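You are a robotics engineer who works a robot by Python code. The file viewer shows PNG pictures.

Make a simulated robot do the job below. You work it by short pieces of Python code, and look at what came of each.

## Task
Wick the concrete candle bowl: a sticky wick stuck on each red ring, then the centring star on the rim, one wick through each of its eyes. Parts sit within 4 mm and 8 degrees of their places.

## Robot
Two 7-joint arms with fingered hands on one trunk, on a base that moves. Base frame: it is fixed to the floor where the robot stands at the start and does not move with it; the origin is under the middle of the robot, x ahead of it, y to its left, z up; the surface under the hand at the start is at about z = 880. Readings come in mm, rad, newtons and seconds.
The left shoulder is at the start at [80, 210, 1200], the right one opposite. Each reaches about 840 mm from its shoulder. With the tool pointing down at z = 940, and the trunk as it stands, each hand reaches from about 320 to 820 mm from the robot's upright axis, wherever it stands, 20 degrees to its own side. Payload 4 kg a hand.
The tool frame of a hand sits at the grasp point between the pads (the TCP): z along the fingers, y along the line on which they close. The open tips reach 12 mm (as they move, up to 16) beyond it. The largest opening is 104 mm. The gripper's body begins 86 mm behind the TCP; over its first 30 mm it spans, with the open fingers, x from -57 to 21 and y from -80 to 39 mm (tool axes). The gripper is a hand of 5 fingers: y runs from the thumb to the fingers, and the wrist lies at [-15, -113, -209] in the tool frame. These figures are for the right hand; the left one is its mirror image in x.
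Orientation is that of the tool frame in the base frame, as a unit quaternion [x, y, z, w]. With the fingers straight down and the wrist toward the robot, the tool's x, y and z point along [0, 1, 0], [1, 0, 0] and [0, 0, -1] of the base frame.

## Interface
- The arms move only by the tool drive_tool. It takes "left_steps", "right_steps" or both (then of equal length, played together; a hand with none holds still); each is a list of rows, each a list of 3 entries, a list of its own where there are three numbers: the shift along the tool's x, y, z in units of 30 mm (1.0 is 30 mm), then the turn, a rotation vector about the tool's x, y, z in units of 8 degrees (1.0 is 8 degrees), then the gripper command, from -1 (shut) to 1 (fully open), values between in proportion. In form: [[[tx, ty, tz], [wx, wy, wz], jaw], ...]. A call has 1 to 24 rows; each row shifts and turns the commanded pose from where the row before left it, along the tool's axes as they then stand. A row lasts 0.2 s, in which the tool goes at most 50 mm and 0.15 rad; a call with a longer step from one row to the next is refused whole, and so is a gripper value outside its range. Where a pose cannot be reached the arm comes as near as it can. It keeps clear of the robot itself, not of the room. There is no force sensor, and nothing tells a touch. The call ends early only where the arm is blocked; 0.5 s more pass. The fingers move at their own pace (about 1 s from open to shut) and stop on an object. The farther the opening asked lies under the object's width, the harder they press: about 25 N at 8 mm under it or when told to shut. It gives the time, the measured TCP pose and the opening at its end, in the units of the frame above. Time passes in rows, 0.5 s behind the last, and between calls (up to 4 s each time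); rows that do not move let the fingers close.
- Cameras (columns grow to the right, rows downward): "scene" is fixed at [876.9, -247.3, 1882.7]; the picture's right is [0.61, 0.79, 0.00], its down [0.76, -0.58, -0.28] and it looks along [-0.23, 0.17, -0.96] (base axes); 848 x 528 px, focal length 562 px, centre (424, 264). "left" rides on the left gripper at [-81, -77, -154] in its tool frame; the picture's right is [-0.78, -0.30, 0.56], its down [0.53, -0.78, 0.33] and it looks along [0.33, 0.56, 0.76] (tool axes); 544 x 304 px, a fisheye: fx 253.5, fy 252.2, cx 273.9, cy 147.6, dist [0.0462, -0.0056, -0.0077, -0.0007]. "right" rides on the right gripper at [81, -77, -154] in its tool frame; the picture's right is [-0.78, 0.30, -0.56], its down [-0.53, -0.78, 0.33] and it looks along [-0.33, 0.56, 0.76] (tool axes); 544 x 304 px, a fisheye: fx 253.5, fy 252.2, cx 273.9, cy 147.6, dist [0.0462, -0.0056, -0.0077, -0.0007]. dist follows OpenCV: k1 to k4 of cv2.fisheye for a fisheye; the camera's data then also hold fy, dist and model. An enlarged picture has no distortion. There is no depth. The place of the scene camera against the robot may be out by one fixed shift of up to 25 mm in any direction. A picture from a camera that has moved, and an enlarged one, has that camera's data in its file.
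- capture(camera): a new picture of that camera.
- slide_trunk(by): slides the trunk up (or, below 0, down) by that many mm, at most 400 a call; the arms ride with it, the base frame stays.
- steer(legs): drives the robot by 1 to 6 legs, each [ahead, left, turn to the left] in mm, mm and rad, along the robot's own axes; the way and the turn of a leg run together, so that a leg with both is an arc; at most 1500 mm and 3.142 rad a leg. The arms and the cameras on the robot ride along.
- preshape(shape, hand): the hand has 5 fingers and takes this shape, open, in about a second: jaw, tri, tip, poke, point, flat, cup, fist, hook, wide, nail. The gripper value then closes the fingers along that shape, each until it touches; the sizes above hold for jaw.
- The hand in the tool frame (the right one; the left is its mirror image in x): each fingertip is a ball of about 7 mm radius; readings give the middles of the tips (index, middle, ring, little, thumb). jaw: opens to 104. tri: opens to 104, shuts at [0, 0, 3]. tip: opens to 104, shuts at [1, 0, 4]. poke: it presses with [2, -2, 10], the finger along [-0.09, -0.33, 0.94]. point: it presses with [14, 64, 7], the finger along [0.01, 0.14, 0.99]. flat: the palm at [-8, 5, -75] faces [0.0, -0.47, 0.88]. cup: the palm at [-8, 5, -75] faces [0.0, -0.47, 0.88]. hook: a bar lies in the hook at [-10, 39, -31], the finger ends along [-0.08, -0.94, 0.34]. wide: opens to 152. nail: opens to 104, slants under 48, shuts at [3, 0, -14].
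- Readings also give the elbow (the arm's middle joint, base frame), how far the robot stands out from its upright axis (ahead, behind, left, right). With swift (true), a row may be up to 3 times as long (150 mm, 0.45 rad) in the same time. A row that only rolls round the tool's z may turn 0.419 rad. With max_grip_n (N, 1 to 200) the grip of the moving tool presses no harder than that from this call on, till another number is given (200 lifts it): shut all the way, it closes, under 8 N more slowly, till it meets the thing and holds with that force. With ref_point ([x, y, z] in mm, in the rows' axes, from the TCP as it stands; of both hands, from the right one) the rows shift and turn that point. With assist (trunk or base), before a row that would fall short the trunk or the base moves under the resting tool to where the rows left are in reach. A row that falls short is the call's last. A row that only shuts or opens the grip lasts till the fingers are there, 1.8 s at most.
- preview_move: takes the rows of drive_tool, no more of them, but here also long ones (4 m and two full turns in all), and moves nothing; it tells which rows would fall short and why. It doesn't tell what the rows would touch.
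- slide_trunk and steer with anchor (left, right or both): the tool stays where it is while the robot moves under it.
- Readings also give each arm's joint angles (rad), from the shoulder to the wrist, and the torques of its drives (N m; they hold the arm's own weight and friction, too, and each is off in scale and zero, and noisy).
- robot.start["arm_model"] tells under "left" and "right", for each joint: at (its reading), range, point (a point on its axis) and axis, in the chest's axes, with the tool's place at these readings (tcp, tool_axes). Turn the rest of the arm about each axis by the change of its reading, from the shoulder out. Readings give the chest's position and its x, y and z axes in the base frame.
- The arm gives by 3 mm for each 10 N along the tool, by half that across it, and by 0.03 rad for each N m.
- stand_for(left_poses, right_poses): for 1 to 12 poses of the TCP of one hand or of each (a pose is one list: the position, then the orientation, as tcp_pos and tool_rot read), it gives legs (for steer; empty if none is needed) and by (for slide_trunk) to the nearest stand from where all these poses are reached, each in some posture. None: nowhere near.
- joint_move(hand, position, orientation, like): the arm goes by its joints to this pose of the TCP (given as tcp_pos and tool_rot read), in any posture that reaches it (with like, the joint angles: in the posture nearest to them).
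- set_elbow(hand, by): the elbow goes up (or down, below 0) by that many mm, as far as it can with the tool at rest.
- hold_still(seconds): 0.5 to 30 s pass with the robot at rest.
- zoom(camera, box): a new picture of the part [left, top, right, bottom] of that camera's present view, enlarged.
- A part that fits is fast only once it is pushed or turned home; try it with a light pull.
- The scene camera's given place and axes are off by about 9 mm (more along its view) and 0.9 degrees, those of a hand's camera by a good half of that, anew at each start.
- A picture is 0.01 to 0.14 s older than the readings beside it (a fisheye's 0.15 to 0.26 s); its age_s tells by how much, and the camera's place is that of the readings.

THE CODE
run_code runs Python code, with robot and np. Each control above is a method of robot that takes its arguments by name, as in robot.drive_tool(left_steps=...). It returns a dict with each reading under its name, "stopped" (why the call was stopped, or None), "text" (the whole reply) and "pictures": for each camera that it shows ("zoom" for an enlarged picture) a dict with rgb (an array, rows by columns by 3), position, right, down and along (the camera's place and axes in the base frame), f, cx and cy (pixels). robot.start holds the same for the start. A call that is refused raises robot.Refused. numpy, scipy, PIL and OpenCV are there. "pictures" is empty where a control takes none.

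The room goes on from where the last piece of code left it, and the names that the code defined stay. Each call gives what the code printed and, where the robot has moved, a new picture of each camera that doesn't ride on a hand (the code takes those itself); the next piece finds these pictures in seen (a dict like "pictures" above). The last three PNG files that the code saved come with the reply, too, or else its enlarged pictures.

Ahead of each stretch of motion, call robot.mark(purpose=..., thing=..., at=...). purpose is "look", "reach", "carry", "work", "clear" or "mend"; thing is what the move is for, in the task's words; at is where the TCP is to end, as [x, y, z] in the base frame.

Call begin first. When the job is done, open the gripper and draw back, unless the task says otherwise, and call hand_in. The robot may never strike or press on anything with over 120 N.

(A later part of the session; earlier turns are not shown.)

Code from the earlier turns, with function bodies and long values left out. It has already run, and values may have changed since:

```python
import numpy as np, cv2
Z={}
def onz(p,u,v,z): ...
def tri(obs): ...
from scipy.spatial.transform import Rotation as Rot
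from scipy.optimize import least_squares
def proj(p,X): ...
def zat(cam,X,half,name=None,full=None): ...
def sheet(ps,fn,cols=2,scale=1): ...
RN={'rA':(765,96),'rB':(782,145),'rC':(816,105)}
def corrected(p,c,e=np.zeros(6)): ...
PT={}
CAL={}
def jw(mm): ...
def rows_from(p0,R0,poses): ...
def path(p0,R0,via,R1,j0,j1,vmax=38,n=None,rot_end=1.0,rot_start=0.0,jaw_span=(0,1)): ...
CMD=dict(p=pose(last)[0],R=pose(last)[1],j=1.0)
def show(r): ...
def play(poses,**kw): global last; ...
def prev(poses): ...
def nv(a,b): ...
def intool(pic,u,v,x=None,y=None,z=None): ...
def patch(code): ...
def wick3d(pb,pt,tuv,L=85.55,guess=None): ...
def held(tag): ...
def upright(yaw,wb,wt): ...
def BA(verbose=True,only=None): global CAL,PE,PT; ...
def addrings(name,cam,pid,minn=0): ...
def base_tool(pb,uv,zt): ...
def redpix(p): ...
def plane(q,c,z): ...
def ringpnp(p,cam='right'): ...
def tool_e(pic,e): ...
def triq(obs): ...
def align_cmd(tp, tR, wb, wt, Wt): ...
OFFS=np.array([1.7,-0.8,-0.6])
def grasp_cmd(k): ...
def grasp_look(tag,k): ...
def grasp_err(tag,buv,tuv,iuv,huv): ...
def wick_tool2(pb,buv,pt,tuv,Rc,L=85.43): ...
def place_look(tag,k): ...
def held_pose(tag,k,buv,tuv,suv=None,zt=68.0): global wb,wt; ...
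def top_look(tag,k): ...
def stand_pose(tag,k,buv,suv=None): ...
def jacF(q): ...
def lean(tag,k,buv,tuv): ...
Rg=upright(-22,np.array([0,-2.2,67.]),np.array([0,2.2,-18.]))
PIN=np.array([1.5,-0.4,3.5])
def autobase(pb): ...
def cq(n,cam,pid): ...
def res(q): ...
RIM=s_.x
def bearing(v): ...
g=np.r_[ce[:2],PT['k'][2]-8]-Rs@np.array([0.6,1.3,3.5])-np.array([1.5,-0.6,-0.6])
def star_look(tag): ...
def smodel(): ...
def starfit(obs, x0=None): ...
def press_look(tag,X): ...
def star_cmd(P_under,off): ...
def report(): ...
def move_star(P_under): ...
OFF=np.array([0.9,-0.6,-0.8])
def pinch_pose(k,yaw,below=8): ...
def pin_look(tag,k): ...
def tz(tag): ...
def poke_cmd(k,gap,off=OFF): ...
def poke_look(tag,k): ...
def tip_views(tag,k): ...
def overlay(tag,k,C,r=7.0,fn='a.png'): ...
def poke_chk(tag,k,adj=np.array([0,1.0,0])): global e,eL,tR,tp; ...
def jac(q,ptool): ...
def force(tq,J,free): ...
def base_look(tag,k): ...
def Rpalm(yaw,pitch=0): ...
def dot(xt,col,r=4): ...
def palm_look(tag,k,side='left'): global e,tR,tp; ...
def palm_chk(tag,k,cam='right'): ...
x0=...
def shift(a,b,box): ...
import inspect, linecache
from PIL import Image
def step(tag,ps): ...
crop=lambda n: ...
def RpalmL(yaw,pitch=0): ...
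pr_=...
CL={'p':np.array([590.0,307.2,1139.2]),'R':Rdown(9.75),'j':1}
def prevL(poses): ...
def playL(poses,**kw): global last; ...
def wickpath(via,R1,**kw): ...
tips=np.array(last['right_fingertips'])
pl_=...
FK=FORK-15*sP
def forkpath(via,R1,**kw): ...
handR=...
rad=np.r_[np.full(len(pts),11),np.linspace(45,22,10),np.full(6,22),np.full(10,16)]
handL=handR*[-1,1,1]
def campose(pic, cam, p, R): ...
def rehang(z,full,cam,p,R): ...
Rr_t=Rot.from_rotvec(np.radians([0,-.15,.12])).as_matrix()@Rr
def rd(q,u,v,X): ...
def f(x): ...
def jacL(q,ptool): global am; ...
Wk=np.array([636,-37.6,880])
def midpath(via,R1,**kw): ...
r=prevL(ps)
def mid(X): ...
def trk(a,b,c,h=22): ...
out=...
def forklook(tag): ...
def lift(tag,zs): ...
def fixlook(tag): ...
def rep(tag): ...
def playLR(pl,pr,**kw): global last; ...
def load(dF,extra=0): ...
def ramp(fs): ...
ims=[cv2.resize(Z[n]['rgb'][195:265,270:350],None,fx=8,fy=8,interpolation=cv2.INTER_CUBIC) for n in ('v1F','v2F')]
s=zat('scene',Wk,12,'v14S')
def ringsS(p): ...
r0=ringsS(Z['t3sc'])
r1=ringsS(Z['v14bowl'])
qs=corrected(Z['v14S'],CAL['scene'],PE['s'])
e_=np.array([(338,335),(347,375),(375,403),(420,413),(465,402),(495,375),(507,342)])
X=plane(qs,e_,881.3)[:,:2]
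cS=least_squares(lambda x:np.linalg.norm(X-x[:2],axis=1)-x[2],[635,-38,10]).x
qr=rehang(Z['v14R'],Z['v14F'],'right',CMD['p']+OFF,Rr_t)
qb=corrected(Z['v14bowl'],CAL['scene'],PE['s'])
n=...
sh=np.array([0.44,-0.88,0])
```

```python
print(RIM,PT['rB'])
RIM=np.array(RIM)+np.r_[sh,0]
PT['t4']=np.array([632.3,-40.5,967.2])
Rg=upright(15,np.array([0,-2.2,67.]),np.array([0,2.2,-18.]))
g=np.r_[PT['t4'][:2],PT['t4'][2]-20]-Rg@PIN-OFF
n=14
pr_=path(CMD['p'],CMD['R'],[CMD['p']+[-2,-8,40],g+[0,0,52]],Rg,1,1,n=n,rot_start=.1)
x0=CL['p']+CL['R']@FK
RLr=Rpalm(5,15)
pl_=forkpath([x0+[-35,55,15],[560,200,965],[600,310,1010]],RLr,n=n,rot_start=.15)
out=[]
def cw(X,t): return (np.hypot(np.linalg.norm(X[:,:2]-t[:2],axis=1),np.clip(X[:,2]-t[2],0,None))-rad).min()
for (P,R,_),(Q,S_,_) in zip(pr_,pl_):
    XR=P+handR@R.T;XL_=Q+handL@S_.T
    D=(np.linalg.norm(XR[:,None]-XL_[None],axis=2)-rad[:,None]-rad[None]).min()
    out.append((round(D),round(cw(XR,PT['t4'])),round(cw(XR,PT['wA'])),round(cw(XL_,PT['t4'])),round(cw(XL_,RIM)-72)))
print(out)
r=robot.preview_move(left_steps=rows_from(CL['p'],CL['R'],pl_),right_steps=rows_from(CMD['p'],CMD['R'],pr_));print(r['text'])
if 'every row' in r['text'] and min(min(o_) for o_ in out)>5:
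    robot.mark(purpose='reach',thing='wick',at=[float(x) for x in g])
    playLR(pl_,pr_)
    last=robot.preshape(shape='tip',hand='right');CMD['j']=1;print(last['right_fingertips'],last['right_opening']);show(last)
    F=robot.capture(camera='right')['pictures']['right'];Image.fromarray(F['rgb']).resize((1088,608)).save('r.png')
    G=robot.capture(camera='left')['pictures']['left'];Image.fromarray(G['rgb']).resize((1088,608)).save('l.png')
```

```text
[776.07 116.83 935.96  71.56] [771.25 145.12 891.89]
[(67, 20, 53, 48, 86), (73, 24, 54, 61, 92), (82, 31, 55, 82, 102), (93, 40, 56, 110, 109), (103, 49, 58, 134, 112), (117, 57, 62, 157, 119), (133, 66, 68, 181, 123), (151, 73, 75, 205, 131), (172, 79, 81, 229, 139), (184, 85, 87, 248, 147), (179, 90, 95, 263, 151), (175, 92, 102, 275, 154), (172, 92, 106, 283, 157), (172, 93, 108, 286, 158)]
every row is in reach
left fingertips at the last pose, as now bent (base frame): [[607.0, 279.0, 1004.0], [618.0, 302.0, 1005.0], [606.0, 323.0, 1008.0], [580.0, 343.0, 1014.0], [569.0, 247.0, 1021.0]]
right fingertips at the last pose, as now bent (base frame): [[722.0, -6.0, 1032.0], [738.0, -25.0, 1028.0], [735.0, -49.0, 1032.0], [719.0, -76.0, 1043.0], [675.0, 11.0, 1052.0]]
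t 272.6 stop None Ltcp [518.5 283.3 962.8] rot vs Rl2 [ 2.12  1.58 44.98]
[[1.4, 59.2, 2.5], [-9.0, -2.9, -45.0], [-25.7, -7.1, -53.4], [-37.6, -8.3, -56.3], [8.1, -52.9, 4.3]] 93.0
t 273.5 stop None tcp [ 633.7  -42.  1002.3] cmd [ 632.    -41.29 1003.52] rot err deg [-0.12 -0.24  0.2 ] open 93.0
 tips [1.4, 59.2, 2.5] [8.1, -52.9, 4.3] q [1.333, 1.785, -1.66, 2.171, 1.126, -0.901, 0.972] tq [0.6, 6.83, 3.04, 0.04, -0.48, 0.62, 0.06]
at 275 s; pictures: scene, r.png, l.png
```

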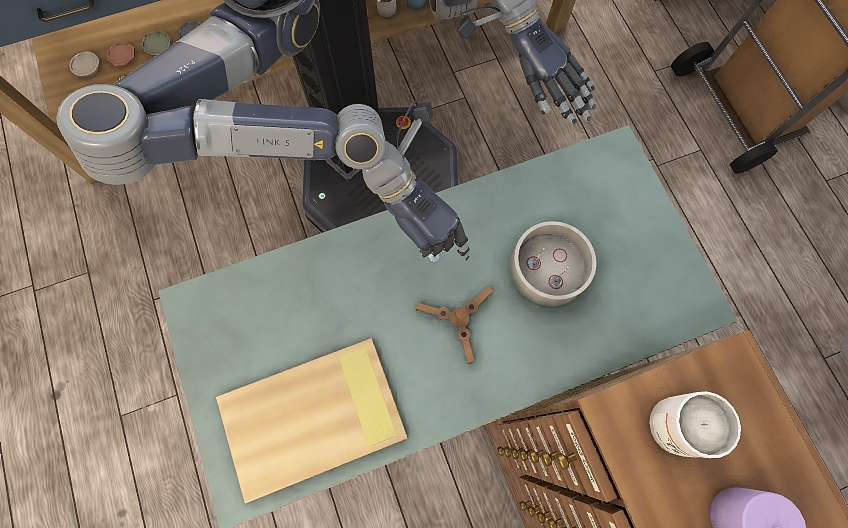

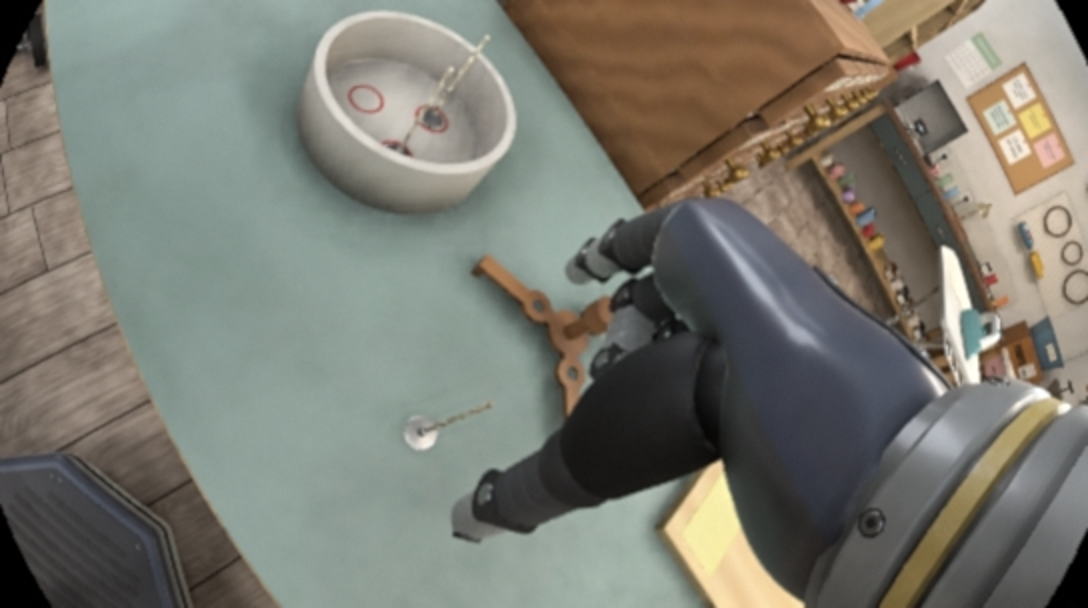

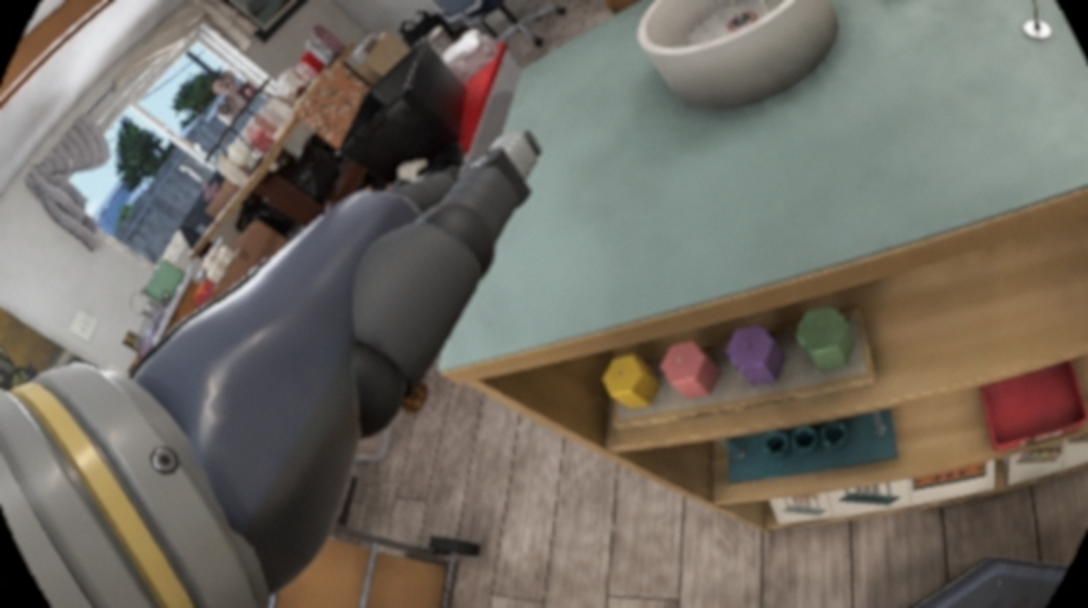

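```python
Z['w0F']=F
a=zat('right',PT['t4']-[0,0,45],32,'w0R',F)
q=rehang(a,F,'right',CMD['p']+OFF,Rot.from_rotvec(np.radians([-.1,-.2,.15])).as_matrix()@Rg)
im=cv2.resize(a['rgb'],None,fx=2,fy=2,interpolation=cv2.INTER_CUBIC)
for x,y in proj(q,np.array([PT['t4']-[0,0,z] for z in (0,20,40,60,78,85.4)]))*2: cv2.circle(im,(int(x),int(y)),3,(0,0,255),-1)
sheet([im],'a.png',1,1)
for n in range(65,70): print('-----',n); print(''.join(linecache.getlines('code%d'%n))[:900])
sheet([Z['R37b'],Z['R37f'],Z['R38b'],Z['R38f']],'b.png',2,1.2)
```

```text
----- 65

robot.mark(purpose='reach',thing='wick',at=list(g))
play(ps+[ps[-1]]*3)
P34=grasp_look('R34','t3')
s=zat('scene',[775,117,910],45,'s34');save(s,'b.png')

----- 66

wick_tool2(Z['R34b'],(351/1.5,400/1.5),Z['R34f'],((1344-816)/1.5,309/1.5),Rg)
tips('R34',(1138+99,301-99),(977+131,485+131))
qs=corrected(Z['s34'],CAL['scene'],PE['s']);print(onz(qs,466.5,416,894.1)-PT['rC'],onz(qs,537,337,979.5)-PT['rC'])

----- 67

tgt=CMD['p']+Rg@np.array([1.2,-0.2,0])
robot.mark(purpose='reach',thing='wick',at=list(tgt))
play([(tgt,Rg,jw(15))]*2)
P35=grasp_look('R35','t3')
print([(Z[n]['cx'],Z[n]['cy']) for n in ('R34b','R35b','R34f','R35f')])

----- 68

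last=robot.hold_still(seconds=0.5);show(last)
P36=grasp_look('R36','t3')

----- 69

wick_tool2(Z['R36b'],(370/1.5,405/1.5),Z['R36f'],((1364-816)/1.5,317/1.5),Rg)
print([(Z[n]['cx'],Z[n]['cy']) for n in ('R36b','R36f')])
at 277 s; pictures: a.png, b.png
```

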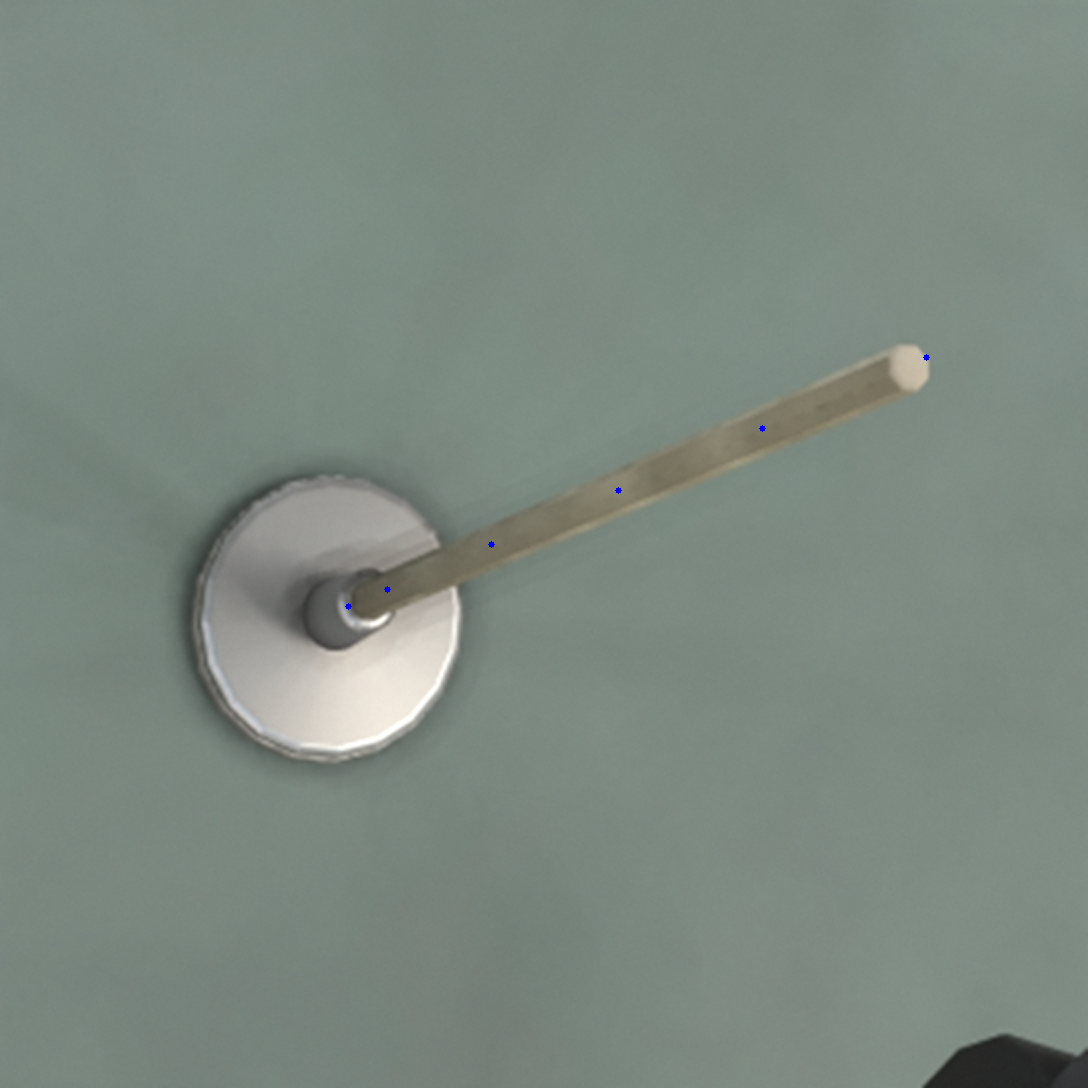

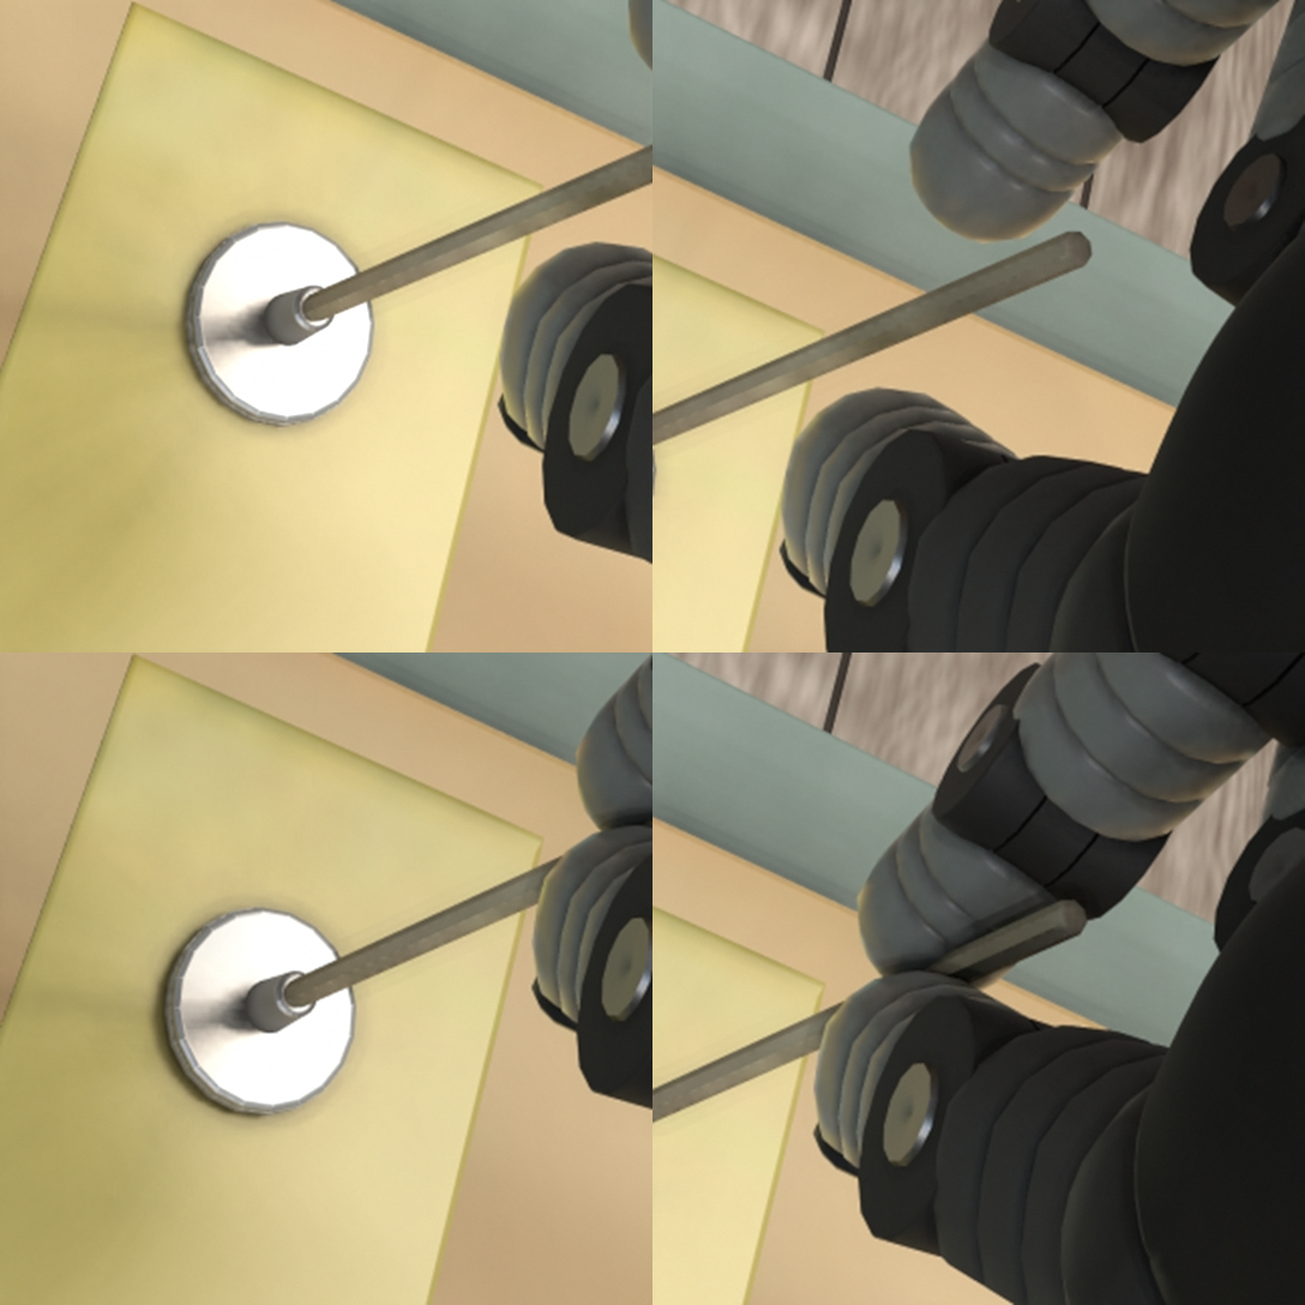

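```python
def f(x):
    P=proj(q,np.array([PT['t4']+x,PT['t4']+x-[0,0,85.4]]))*2
    return np.r_[((P-[(908,367),(331,614)])/2.5).ravel(),x/[1.5,1.5,2]]
s=least_squares(f,np.zeros(3));print(s.x,np.round(s.fun,1))
g=np.r_[PT['t4'][:2],PT['t4'][2]-20]+s.x-Rg@PIN-OFF
ps=path(CMD['p'],CMD['R'],[g+[0,0,25],g],Rg,1,jw(15),n=8,jaw_span=(0,.85))
robot.mark(purpose='reach',thing='wick',at=[float(x) for x in g])
play(ps+[ps[-1]]*4)
grasp_look('w1','t4')
```

```text
[-1.17  0.56 -0.1 ] [-0.2 -0.1  0.4  0.  -0.8  0.4 -0.1]
t 280.1 stop None tcp [632.3 -41.7 951. ] cmd [630.83 -40.73 951.41] rot err deg [-0.05 -0.15  0.2 ] open 11.9
 tips [1.6, 6.8, 2.8] [0.7, -12.9, 1.4] q [1.309, 1.625, -1.815, 2.159, 0.869, -0.888, 1.042] tq [0.63, 6.98, 3.0, 1.02, -0.61, 0.68, 0.04]
at 280 s; pictures: scene, a.png
```

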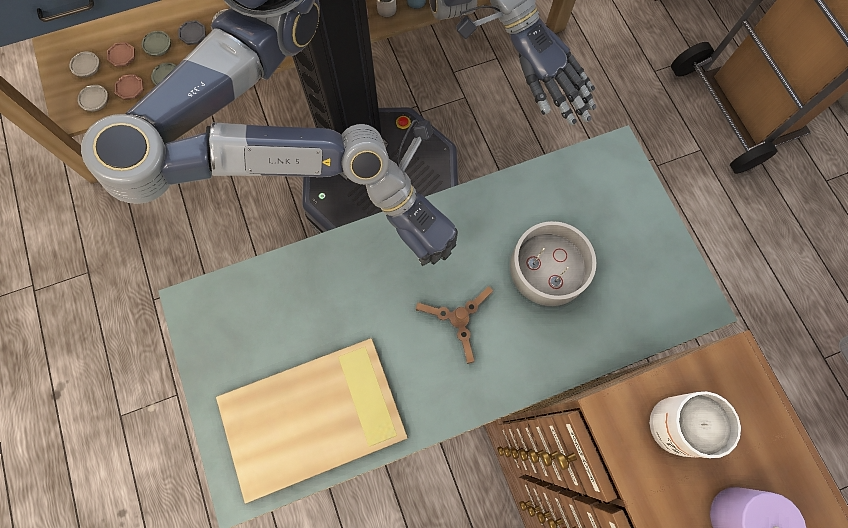

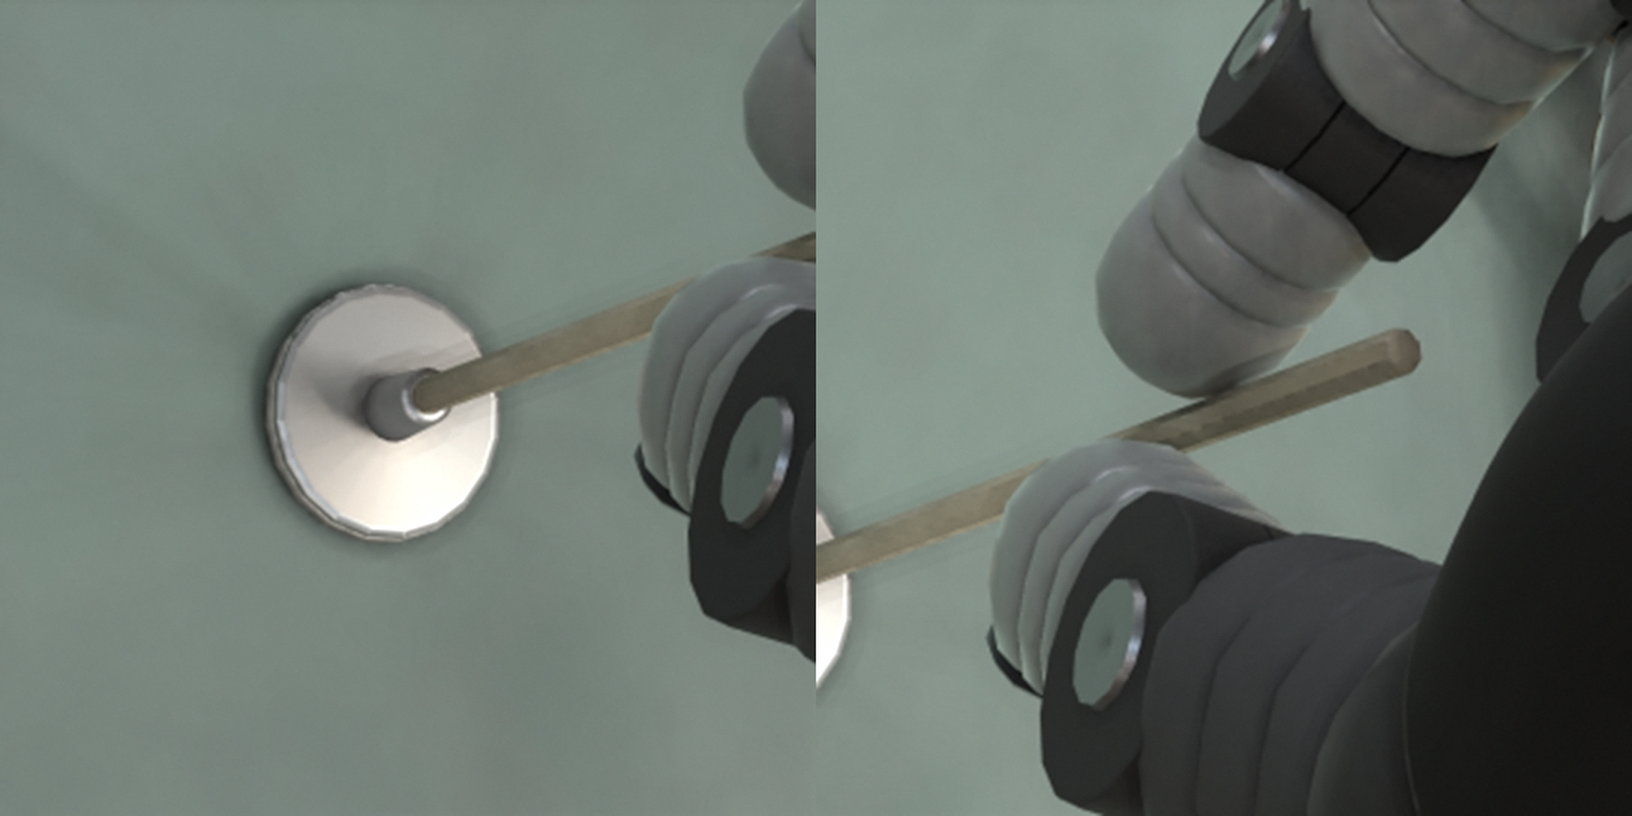

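```python
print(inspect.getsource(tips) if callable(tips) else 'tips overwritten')
wick_tool2(Z['w1b'],(383/1.5,410/1.5),Z['w1f'],((1403-816)/1.5,351/1.5),Rg)
wick_tool2(Z['R37b'],(280/1.2,322/1.2),Z['R37f'],((1076-653)/1.2,249/1.2),Rg)
print([(Z[n]['cx'],Z[n]['cy']) for n in ('R37b','w1b','R37f','w1f')])
print('now index',intool(Z['w1f'],(1196-816)/1.5,297/1.5,z=3.8),'thumb',intool(Z['w1f'],(1122-816)/1.5,572/1.5,z=3.0))
print('R37 index',intool(Z['R37f'],(990-653)/1.2,161/1.2,z=3.8),'thumb',intool(Z['R37f'],(887-653)/1.2,494/1.2,z=3.0))
print('R38 index',intool(Z['R38f'],(938-653)/1.2,(910-653)/1.2,z=3.8),'thumb',intool(Z['R38f'],(920-653)/1.2,(1076-653)/1.2,z=3.0))
last=robot.hold_still(seconds=0.5);show(last)
grasp_look('w2','t4')
```

```text
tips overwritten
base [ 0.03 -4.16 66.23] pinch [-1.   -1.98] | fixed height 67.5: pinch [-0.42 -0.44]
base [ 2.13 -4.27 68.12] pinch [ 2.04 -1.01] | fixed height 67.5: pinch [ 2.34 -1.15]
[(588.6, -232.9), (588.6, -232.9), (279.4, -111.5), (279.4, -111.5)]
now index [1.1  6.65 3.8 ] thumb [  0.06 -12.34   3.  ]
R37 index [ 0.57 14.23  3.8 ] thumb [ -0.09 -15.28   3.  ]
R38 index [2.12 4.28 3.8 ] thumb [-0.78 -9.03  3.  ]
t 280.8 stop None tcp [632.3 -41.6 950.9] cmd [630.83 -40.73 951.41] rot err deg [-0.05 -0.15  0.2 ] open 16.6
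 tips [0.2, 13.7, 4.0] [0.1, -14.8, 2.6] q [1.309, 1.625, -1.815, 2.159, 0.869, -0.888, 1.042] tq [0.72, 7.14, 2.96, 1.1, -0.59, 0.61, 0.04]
at 281 s; pictures: scene, a.png
```

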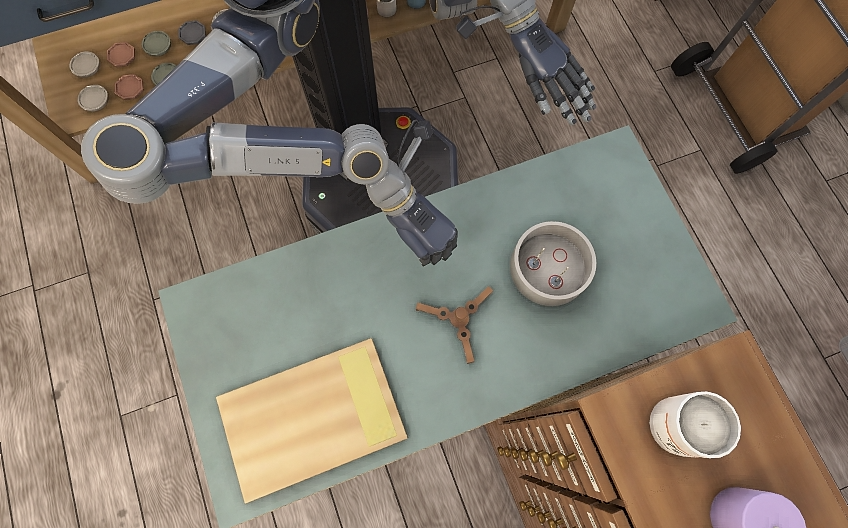

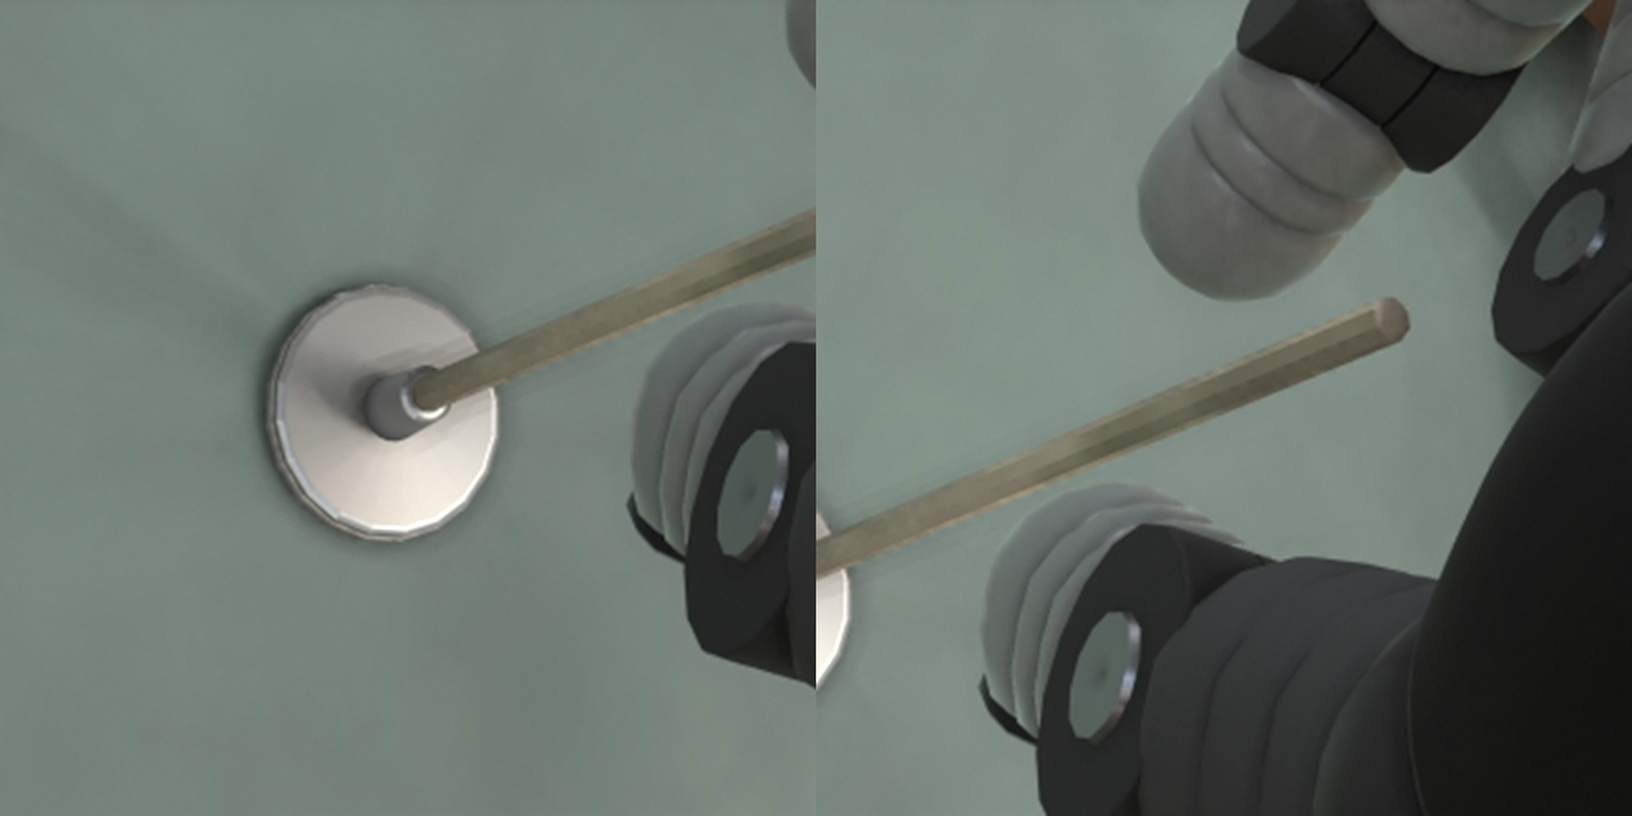

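```python
w=wick_tool2(Z['w2b'],(383/1.5,410/1.5),Z['w2f'],((1391-816)/1.5,318/1.5),Rg)
print('fits',[ (n,autobase(Z[n])) for n in ('R37b','R38b')])
for n,tp_ in (('R21',None),):
    pass
print([(Z[n]['cx'],Z[n]['cy']) for n in ('R37b','w2b','R37f','w2f')])
# disc size gives the depth
def edge(p,c0,r0):
    im=p['rgb'].astype(np.float32);gch=im[...,0]-im[...,1];out=[]
    for t in np.radians(np.arange(0,360,6)):
        rr=np.arange(r0-14,r0+14,0.25);xs=c0[0]+rr*np.cos(t);ys=c0[1]+rr*np.sin(t)
        v=cv2.remap(im.mean(2),xs[None].astype(np.float32)-.5,ys[None].astype(np.float32)-.5,cv2.INTER_LINEAR)[0];d=np.gradient(cv2.GaussianBlur(v[None],(9,1),0)[0]);i=np.argmin(d);out.append((xs[i],ys[i]))
    return cv2.fitEllipse(np.array(out,np.float32))
print(edge(Z['w2b'],(255,274),78),edge(Z['R37b'],(233,268),78))
```

```text
base [ 0.03 -4.15 66.27] pinch [ 0.01 -0.91] | fixed height 67.5: pinch [-0.41 -0.44]
fits [('R37b', (array([358.84, 425.19]), (131.33987426757812, 141.60157775878906))), ('R38b', (array([332.65, 447.66]), (144.8074493408203, 163.96095275878906)))]
[(588.6, -232.9), (588.6, -232.9), (279.4, -111.5), (279.4, -111.5)]
((257.6369323730469, 273.55804443359375), (147.99827575683594, 163.62857055664062), 167.2147674560547) ((237.1311798095703, 268.57049560546875), (144.2535858154297, 158.48744201660156), 0.861095666885376)
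at 281 s; pictures: none, as the robot has not moved
```

```python
tgt=CMD['p']+Rg@np.array([-1.5,-0.2,0])
robot.mark(purpose='reach',thing='wick',at=[float(x) for x in tgt])
play([(tgt,Rg,jw(15))]*4)
grasp_look('w3','t4');im3=np.array(Image.open('a.png'))
el=edge(Z['w3b'],(255+13,274+4),78);print(el)
b0=np.array(el[0])+np.array([383/1.5-257.6,410/1.5-273.56])
up=Rg.T@np.array([0,0,1.]);b2=intool(Z['w3b'],*b0,z=66.5);w2=b2+up*(3.5-66.5)/up[2];print('pinch',w2)
if abs(w2[0]-1.4)<0.8 and abs(w2[1]+0.6)<1.2:
    play([(CMD['p'],Rg,-1)]*3,max_grip_n=4)
    _,a,b=held('w4');sheet([b,a],'b.png',2,1.5)
```

```text
t 281.6 stop None tcp [633.9 -42.7 950.6] cmd [631.03 -42.23 951.4 ] rot err deg [-0.05 -0.15  0.2 ] open 16.6
 tips [1.2, 14.9, 3.5] [0.1, -14.8, 2.6] q [1.312, 1.627, -1.815, 2.157, 0.873, -0.883, 1.035] tq [0.55, 6.99, 2.7, 1.25, -0.57, 0.66, 0.07]
((263.2139892578125, 277.0056457519531), (154.98150634765625, 172.5912322998047), 88.49114227294922)
pinch [-0.88 -0.87  3.5 ]
at 282 s; pictures: scene, a.png
```

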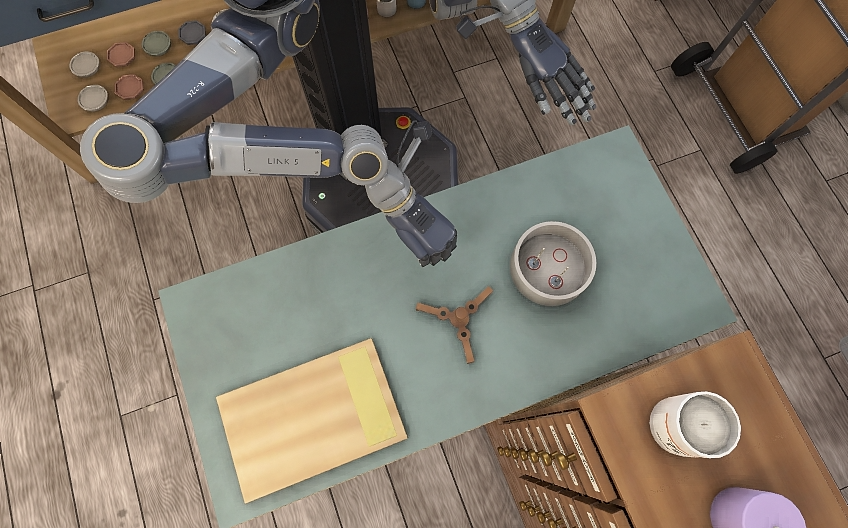

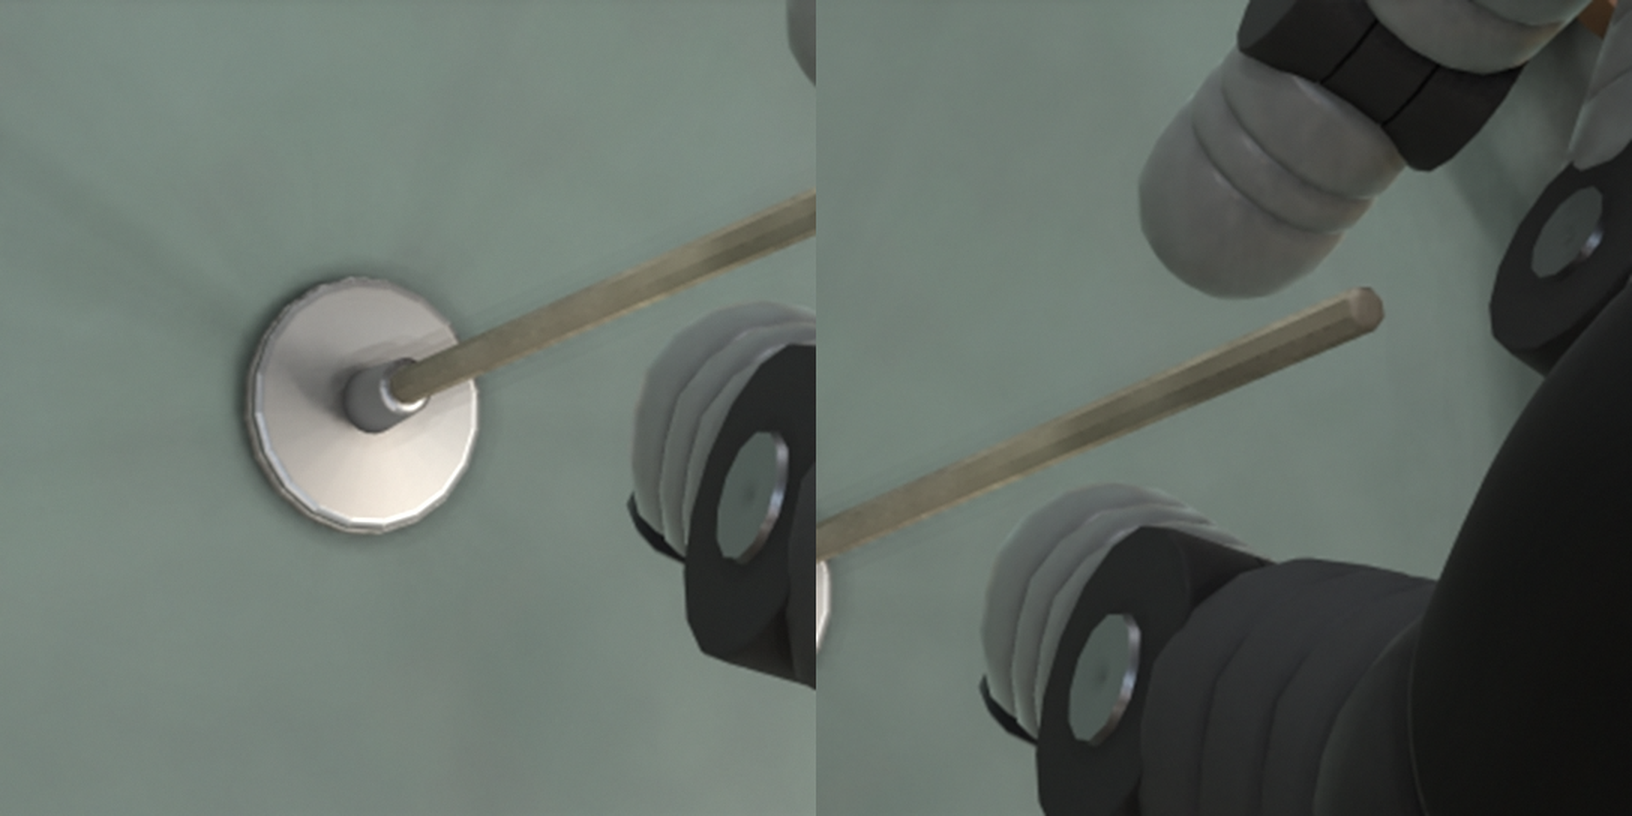

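```python
w=wick_tool2(Z['w3b'],(364/1.5,403/1.5),Z['w3f'],((1365-816)/1.5,308/1.5),Rg)
if abs(w[0]-1.5)<0.8 and abs(w[1]+0.6)<1.2:
    play([(CMD['p'],Rg,-1)]*3,max_grip_n=4)
    _,a,b=held('w4');sheet([b,a],'a.png',2,1.5)
```

```text
base [ 1.47 -4.17 66.91] pinch [ 1.47 -0.89] | fixed height 67.5: pinch [ 1.26 -0.67]
t 283.5 stop None tcp [633.8 -42.6 950.5] cmd [631.03 -42.23 951.4 ] rot err deg [-0.05 -0.15  0.2 ] open 0.7
 tips [2.1, 7.3, 4.2] [-0.1, -7.4, 3.0] q [1.312, 1.627, -1.815, 2.157, 0.873, -0.883, 1.035] tq [0.66, 7.0, 2.83, 1.22, -0.57, 0.63, 0.09]
at 284 s; pictures: scene, a.png
```

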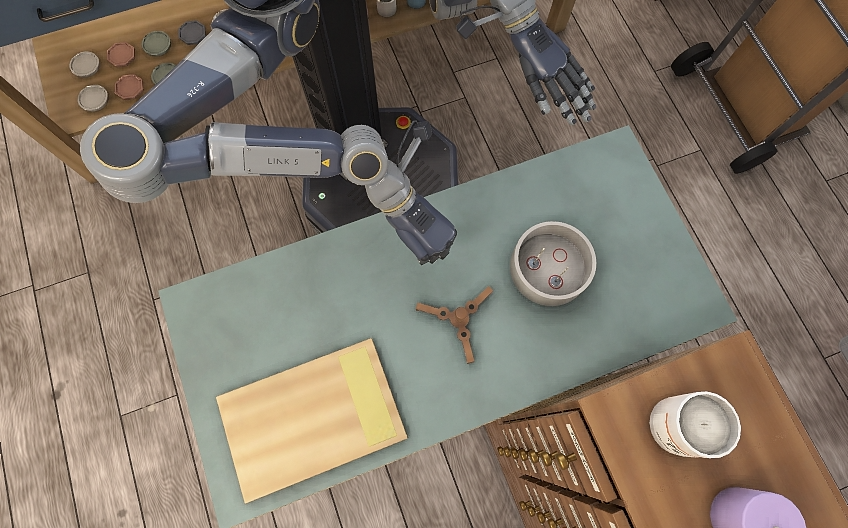

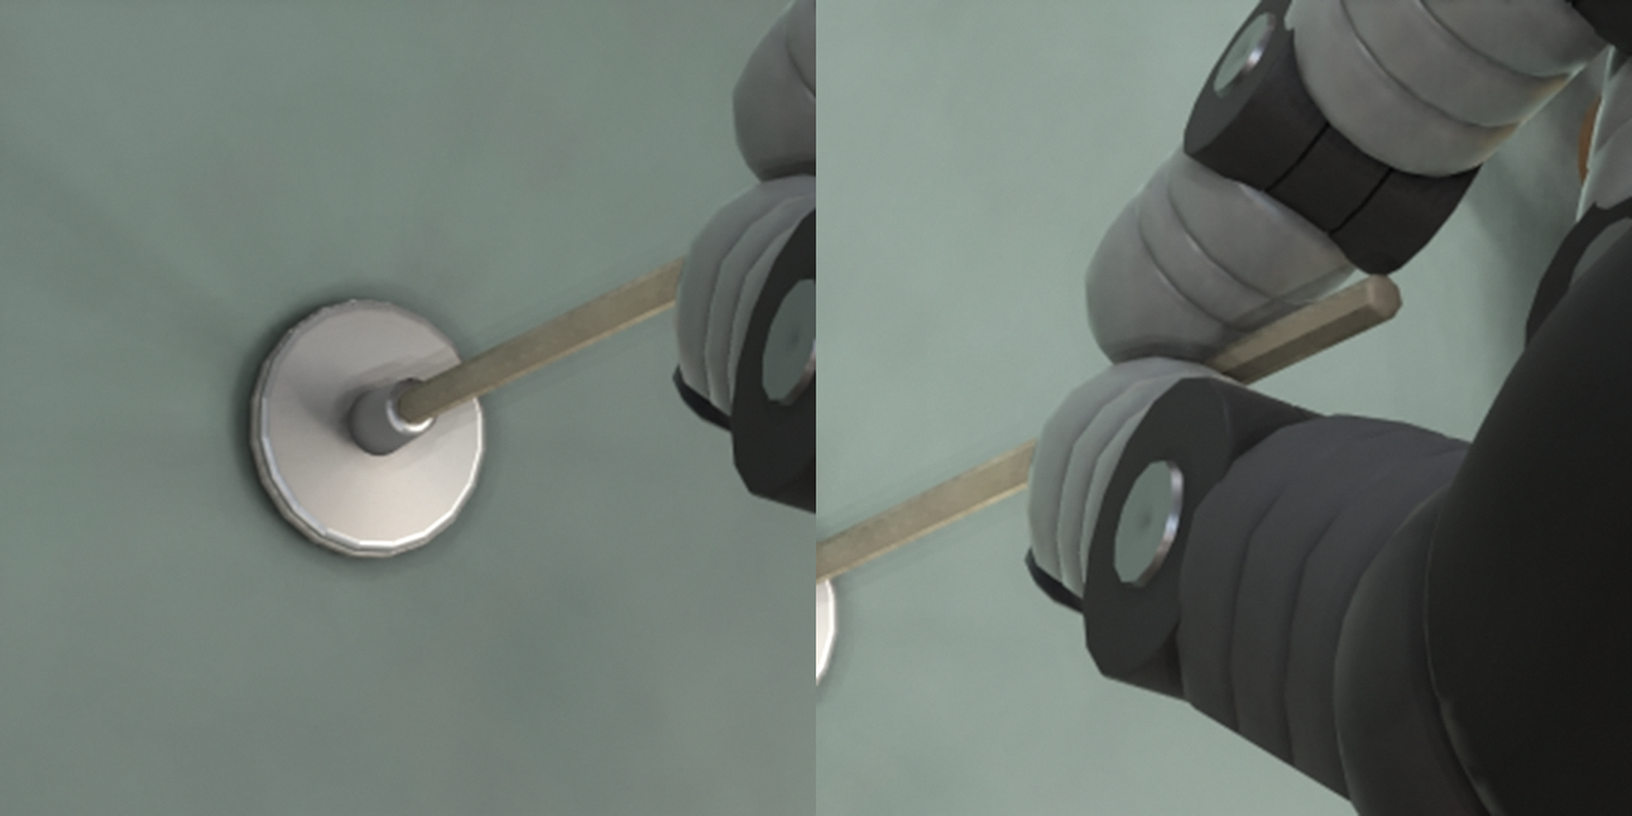

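```python
wb=base_tool(Z['w4b'],(369/1.5,426/1.5),66.8);wt=intool(Z['w4f'],(1383-816)/1.5,296/1.5,z=66.8-85.2);print(wb,wt)
Rp=upright(15,wb,wt)
tgt=PT['rB']+[0,0,1.6+8]-Rp@wb-OFF
p0=CMD['p'].copy()
ps=path(p0,CMD['R'],[p0+[0,0,14],p0+[8,25,50],[690,110,1022],tgt+[-22,3,56],tgt+[-2,0,46],tgt+[0,0,25],tgt],Rp,-1,-1,vmax=30,rot_start=.1,rot_end=.8)
ps+=[ps[-1]]*3
for P,R_,j in ps: 
    b_=P+OFF+R_@wb;print(np.round(b_),round(np.linalg.norm(b_[:2]-PT['wA'][:2])),round(np.linalg.norm(b_[:2]-RIM[:2])))
pv=prev(ps)
if 'every row' in pv['text'] and len(ps)<=24:
    robot.mark(purpose='carry',thing='wick',at=[float(x) for x in tgt]);play(ps);e,tp,tR=place_look('w5','rB')
```

```text
[ 0.38 -5.62 66.8 ] [  0.57   1.56 -18.4 ]
[630. -43. 888.] 187 216
[630. -43. 899.] 187 216
[632. -37. 915.] 181 210
[637. -20. 933.] 165 194
[646.   6. 941.] 141 171
[654.  32. 946.] 119 148
[664.  59. 949.] 98 127
[675.  85. 952.] 81 106
[689. 109. 954.] 67 87
[709. 129. 956.] 56 69
[733. 144. 957.] 53 52
[760. 147. 955.] 51 35
[771. 145. 935.] 52 30
[771. 145. 917.] 52 30
[771. 145. 906.] 52 30
[771. 145. 901.] 52 30
[771. 145. 901.] 52 30
[771. 145. 901.] 52 30
[771. 145. 901.] 52 30
19 every row is in reach
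right fingertips at the last pose, as now bent (base frame): [[779.0, 149.0, 965.0], [767.0, 134.0, 1022.0], [768.0, 118.0, 1030.0], [770.0, 106.0, 1036.0], [766.0, 143.0, 965.0]]
t 287.5 stop None tcp [772.  144.3 968. ] cmd [770.48 145.21 969.32] rot err deg [-0.1  -0.13  0.29] open 0.2
 tips [1.2, 6.5, 3.9] [-0.1, -7.4, 3.0] q [0.506, 1.59, -1.705, 1.508, 0.941, -1.037, 1.129] tq [0.37, 10.76, 3.97, 0.88, -0.72, 0.54, 0.06]
pnp [ 1.3  -1.73 -0.65] [-0.03 -0.    0.04] rms 0.6005642052642438 5234
true tcp [772.55 144.23 968.18] minus cmd [ 2.06 -0.98 -1.14]
at 288 s; pictures: scene, a.png, b.png
```

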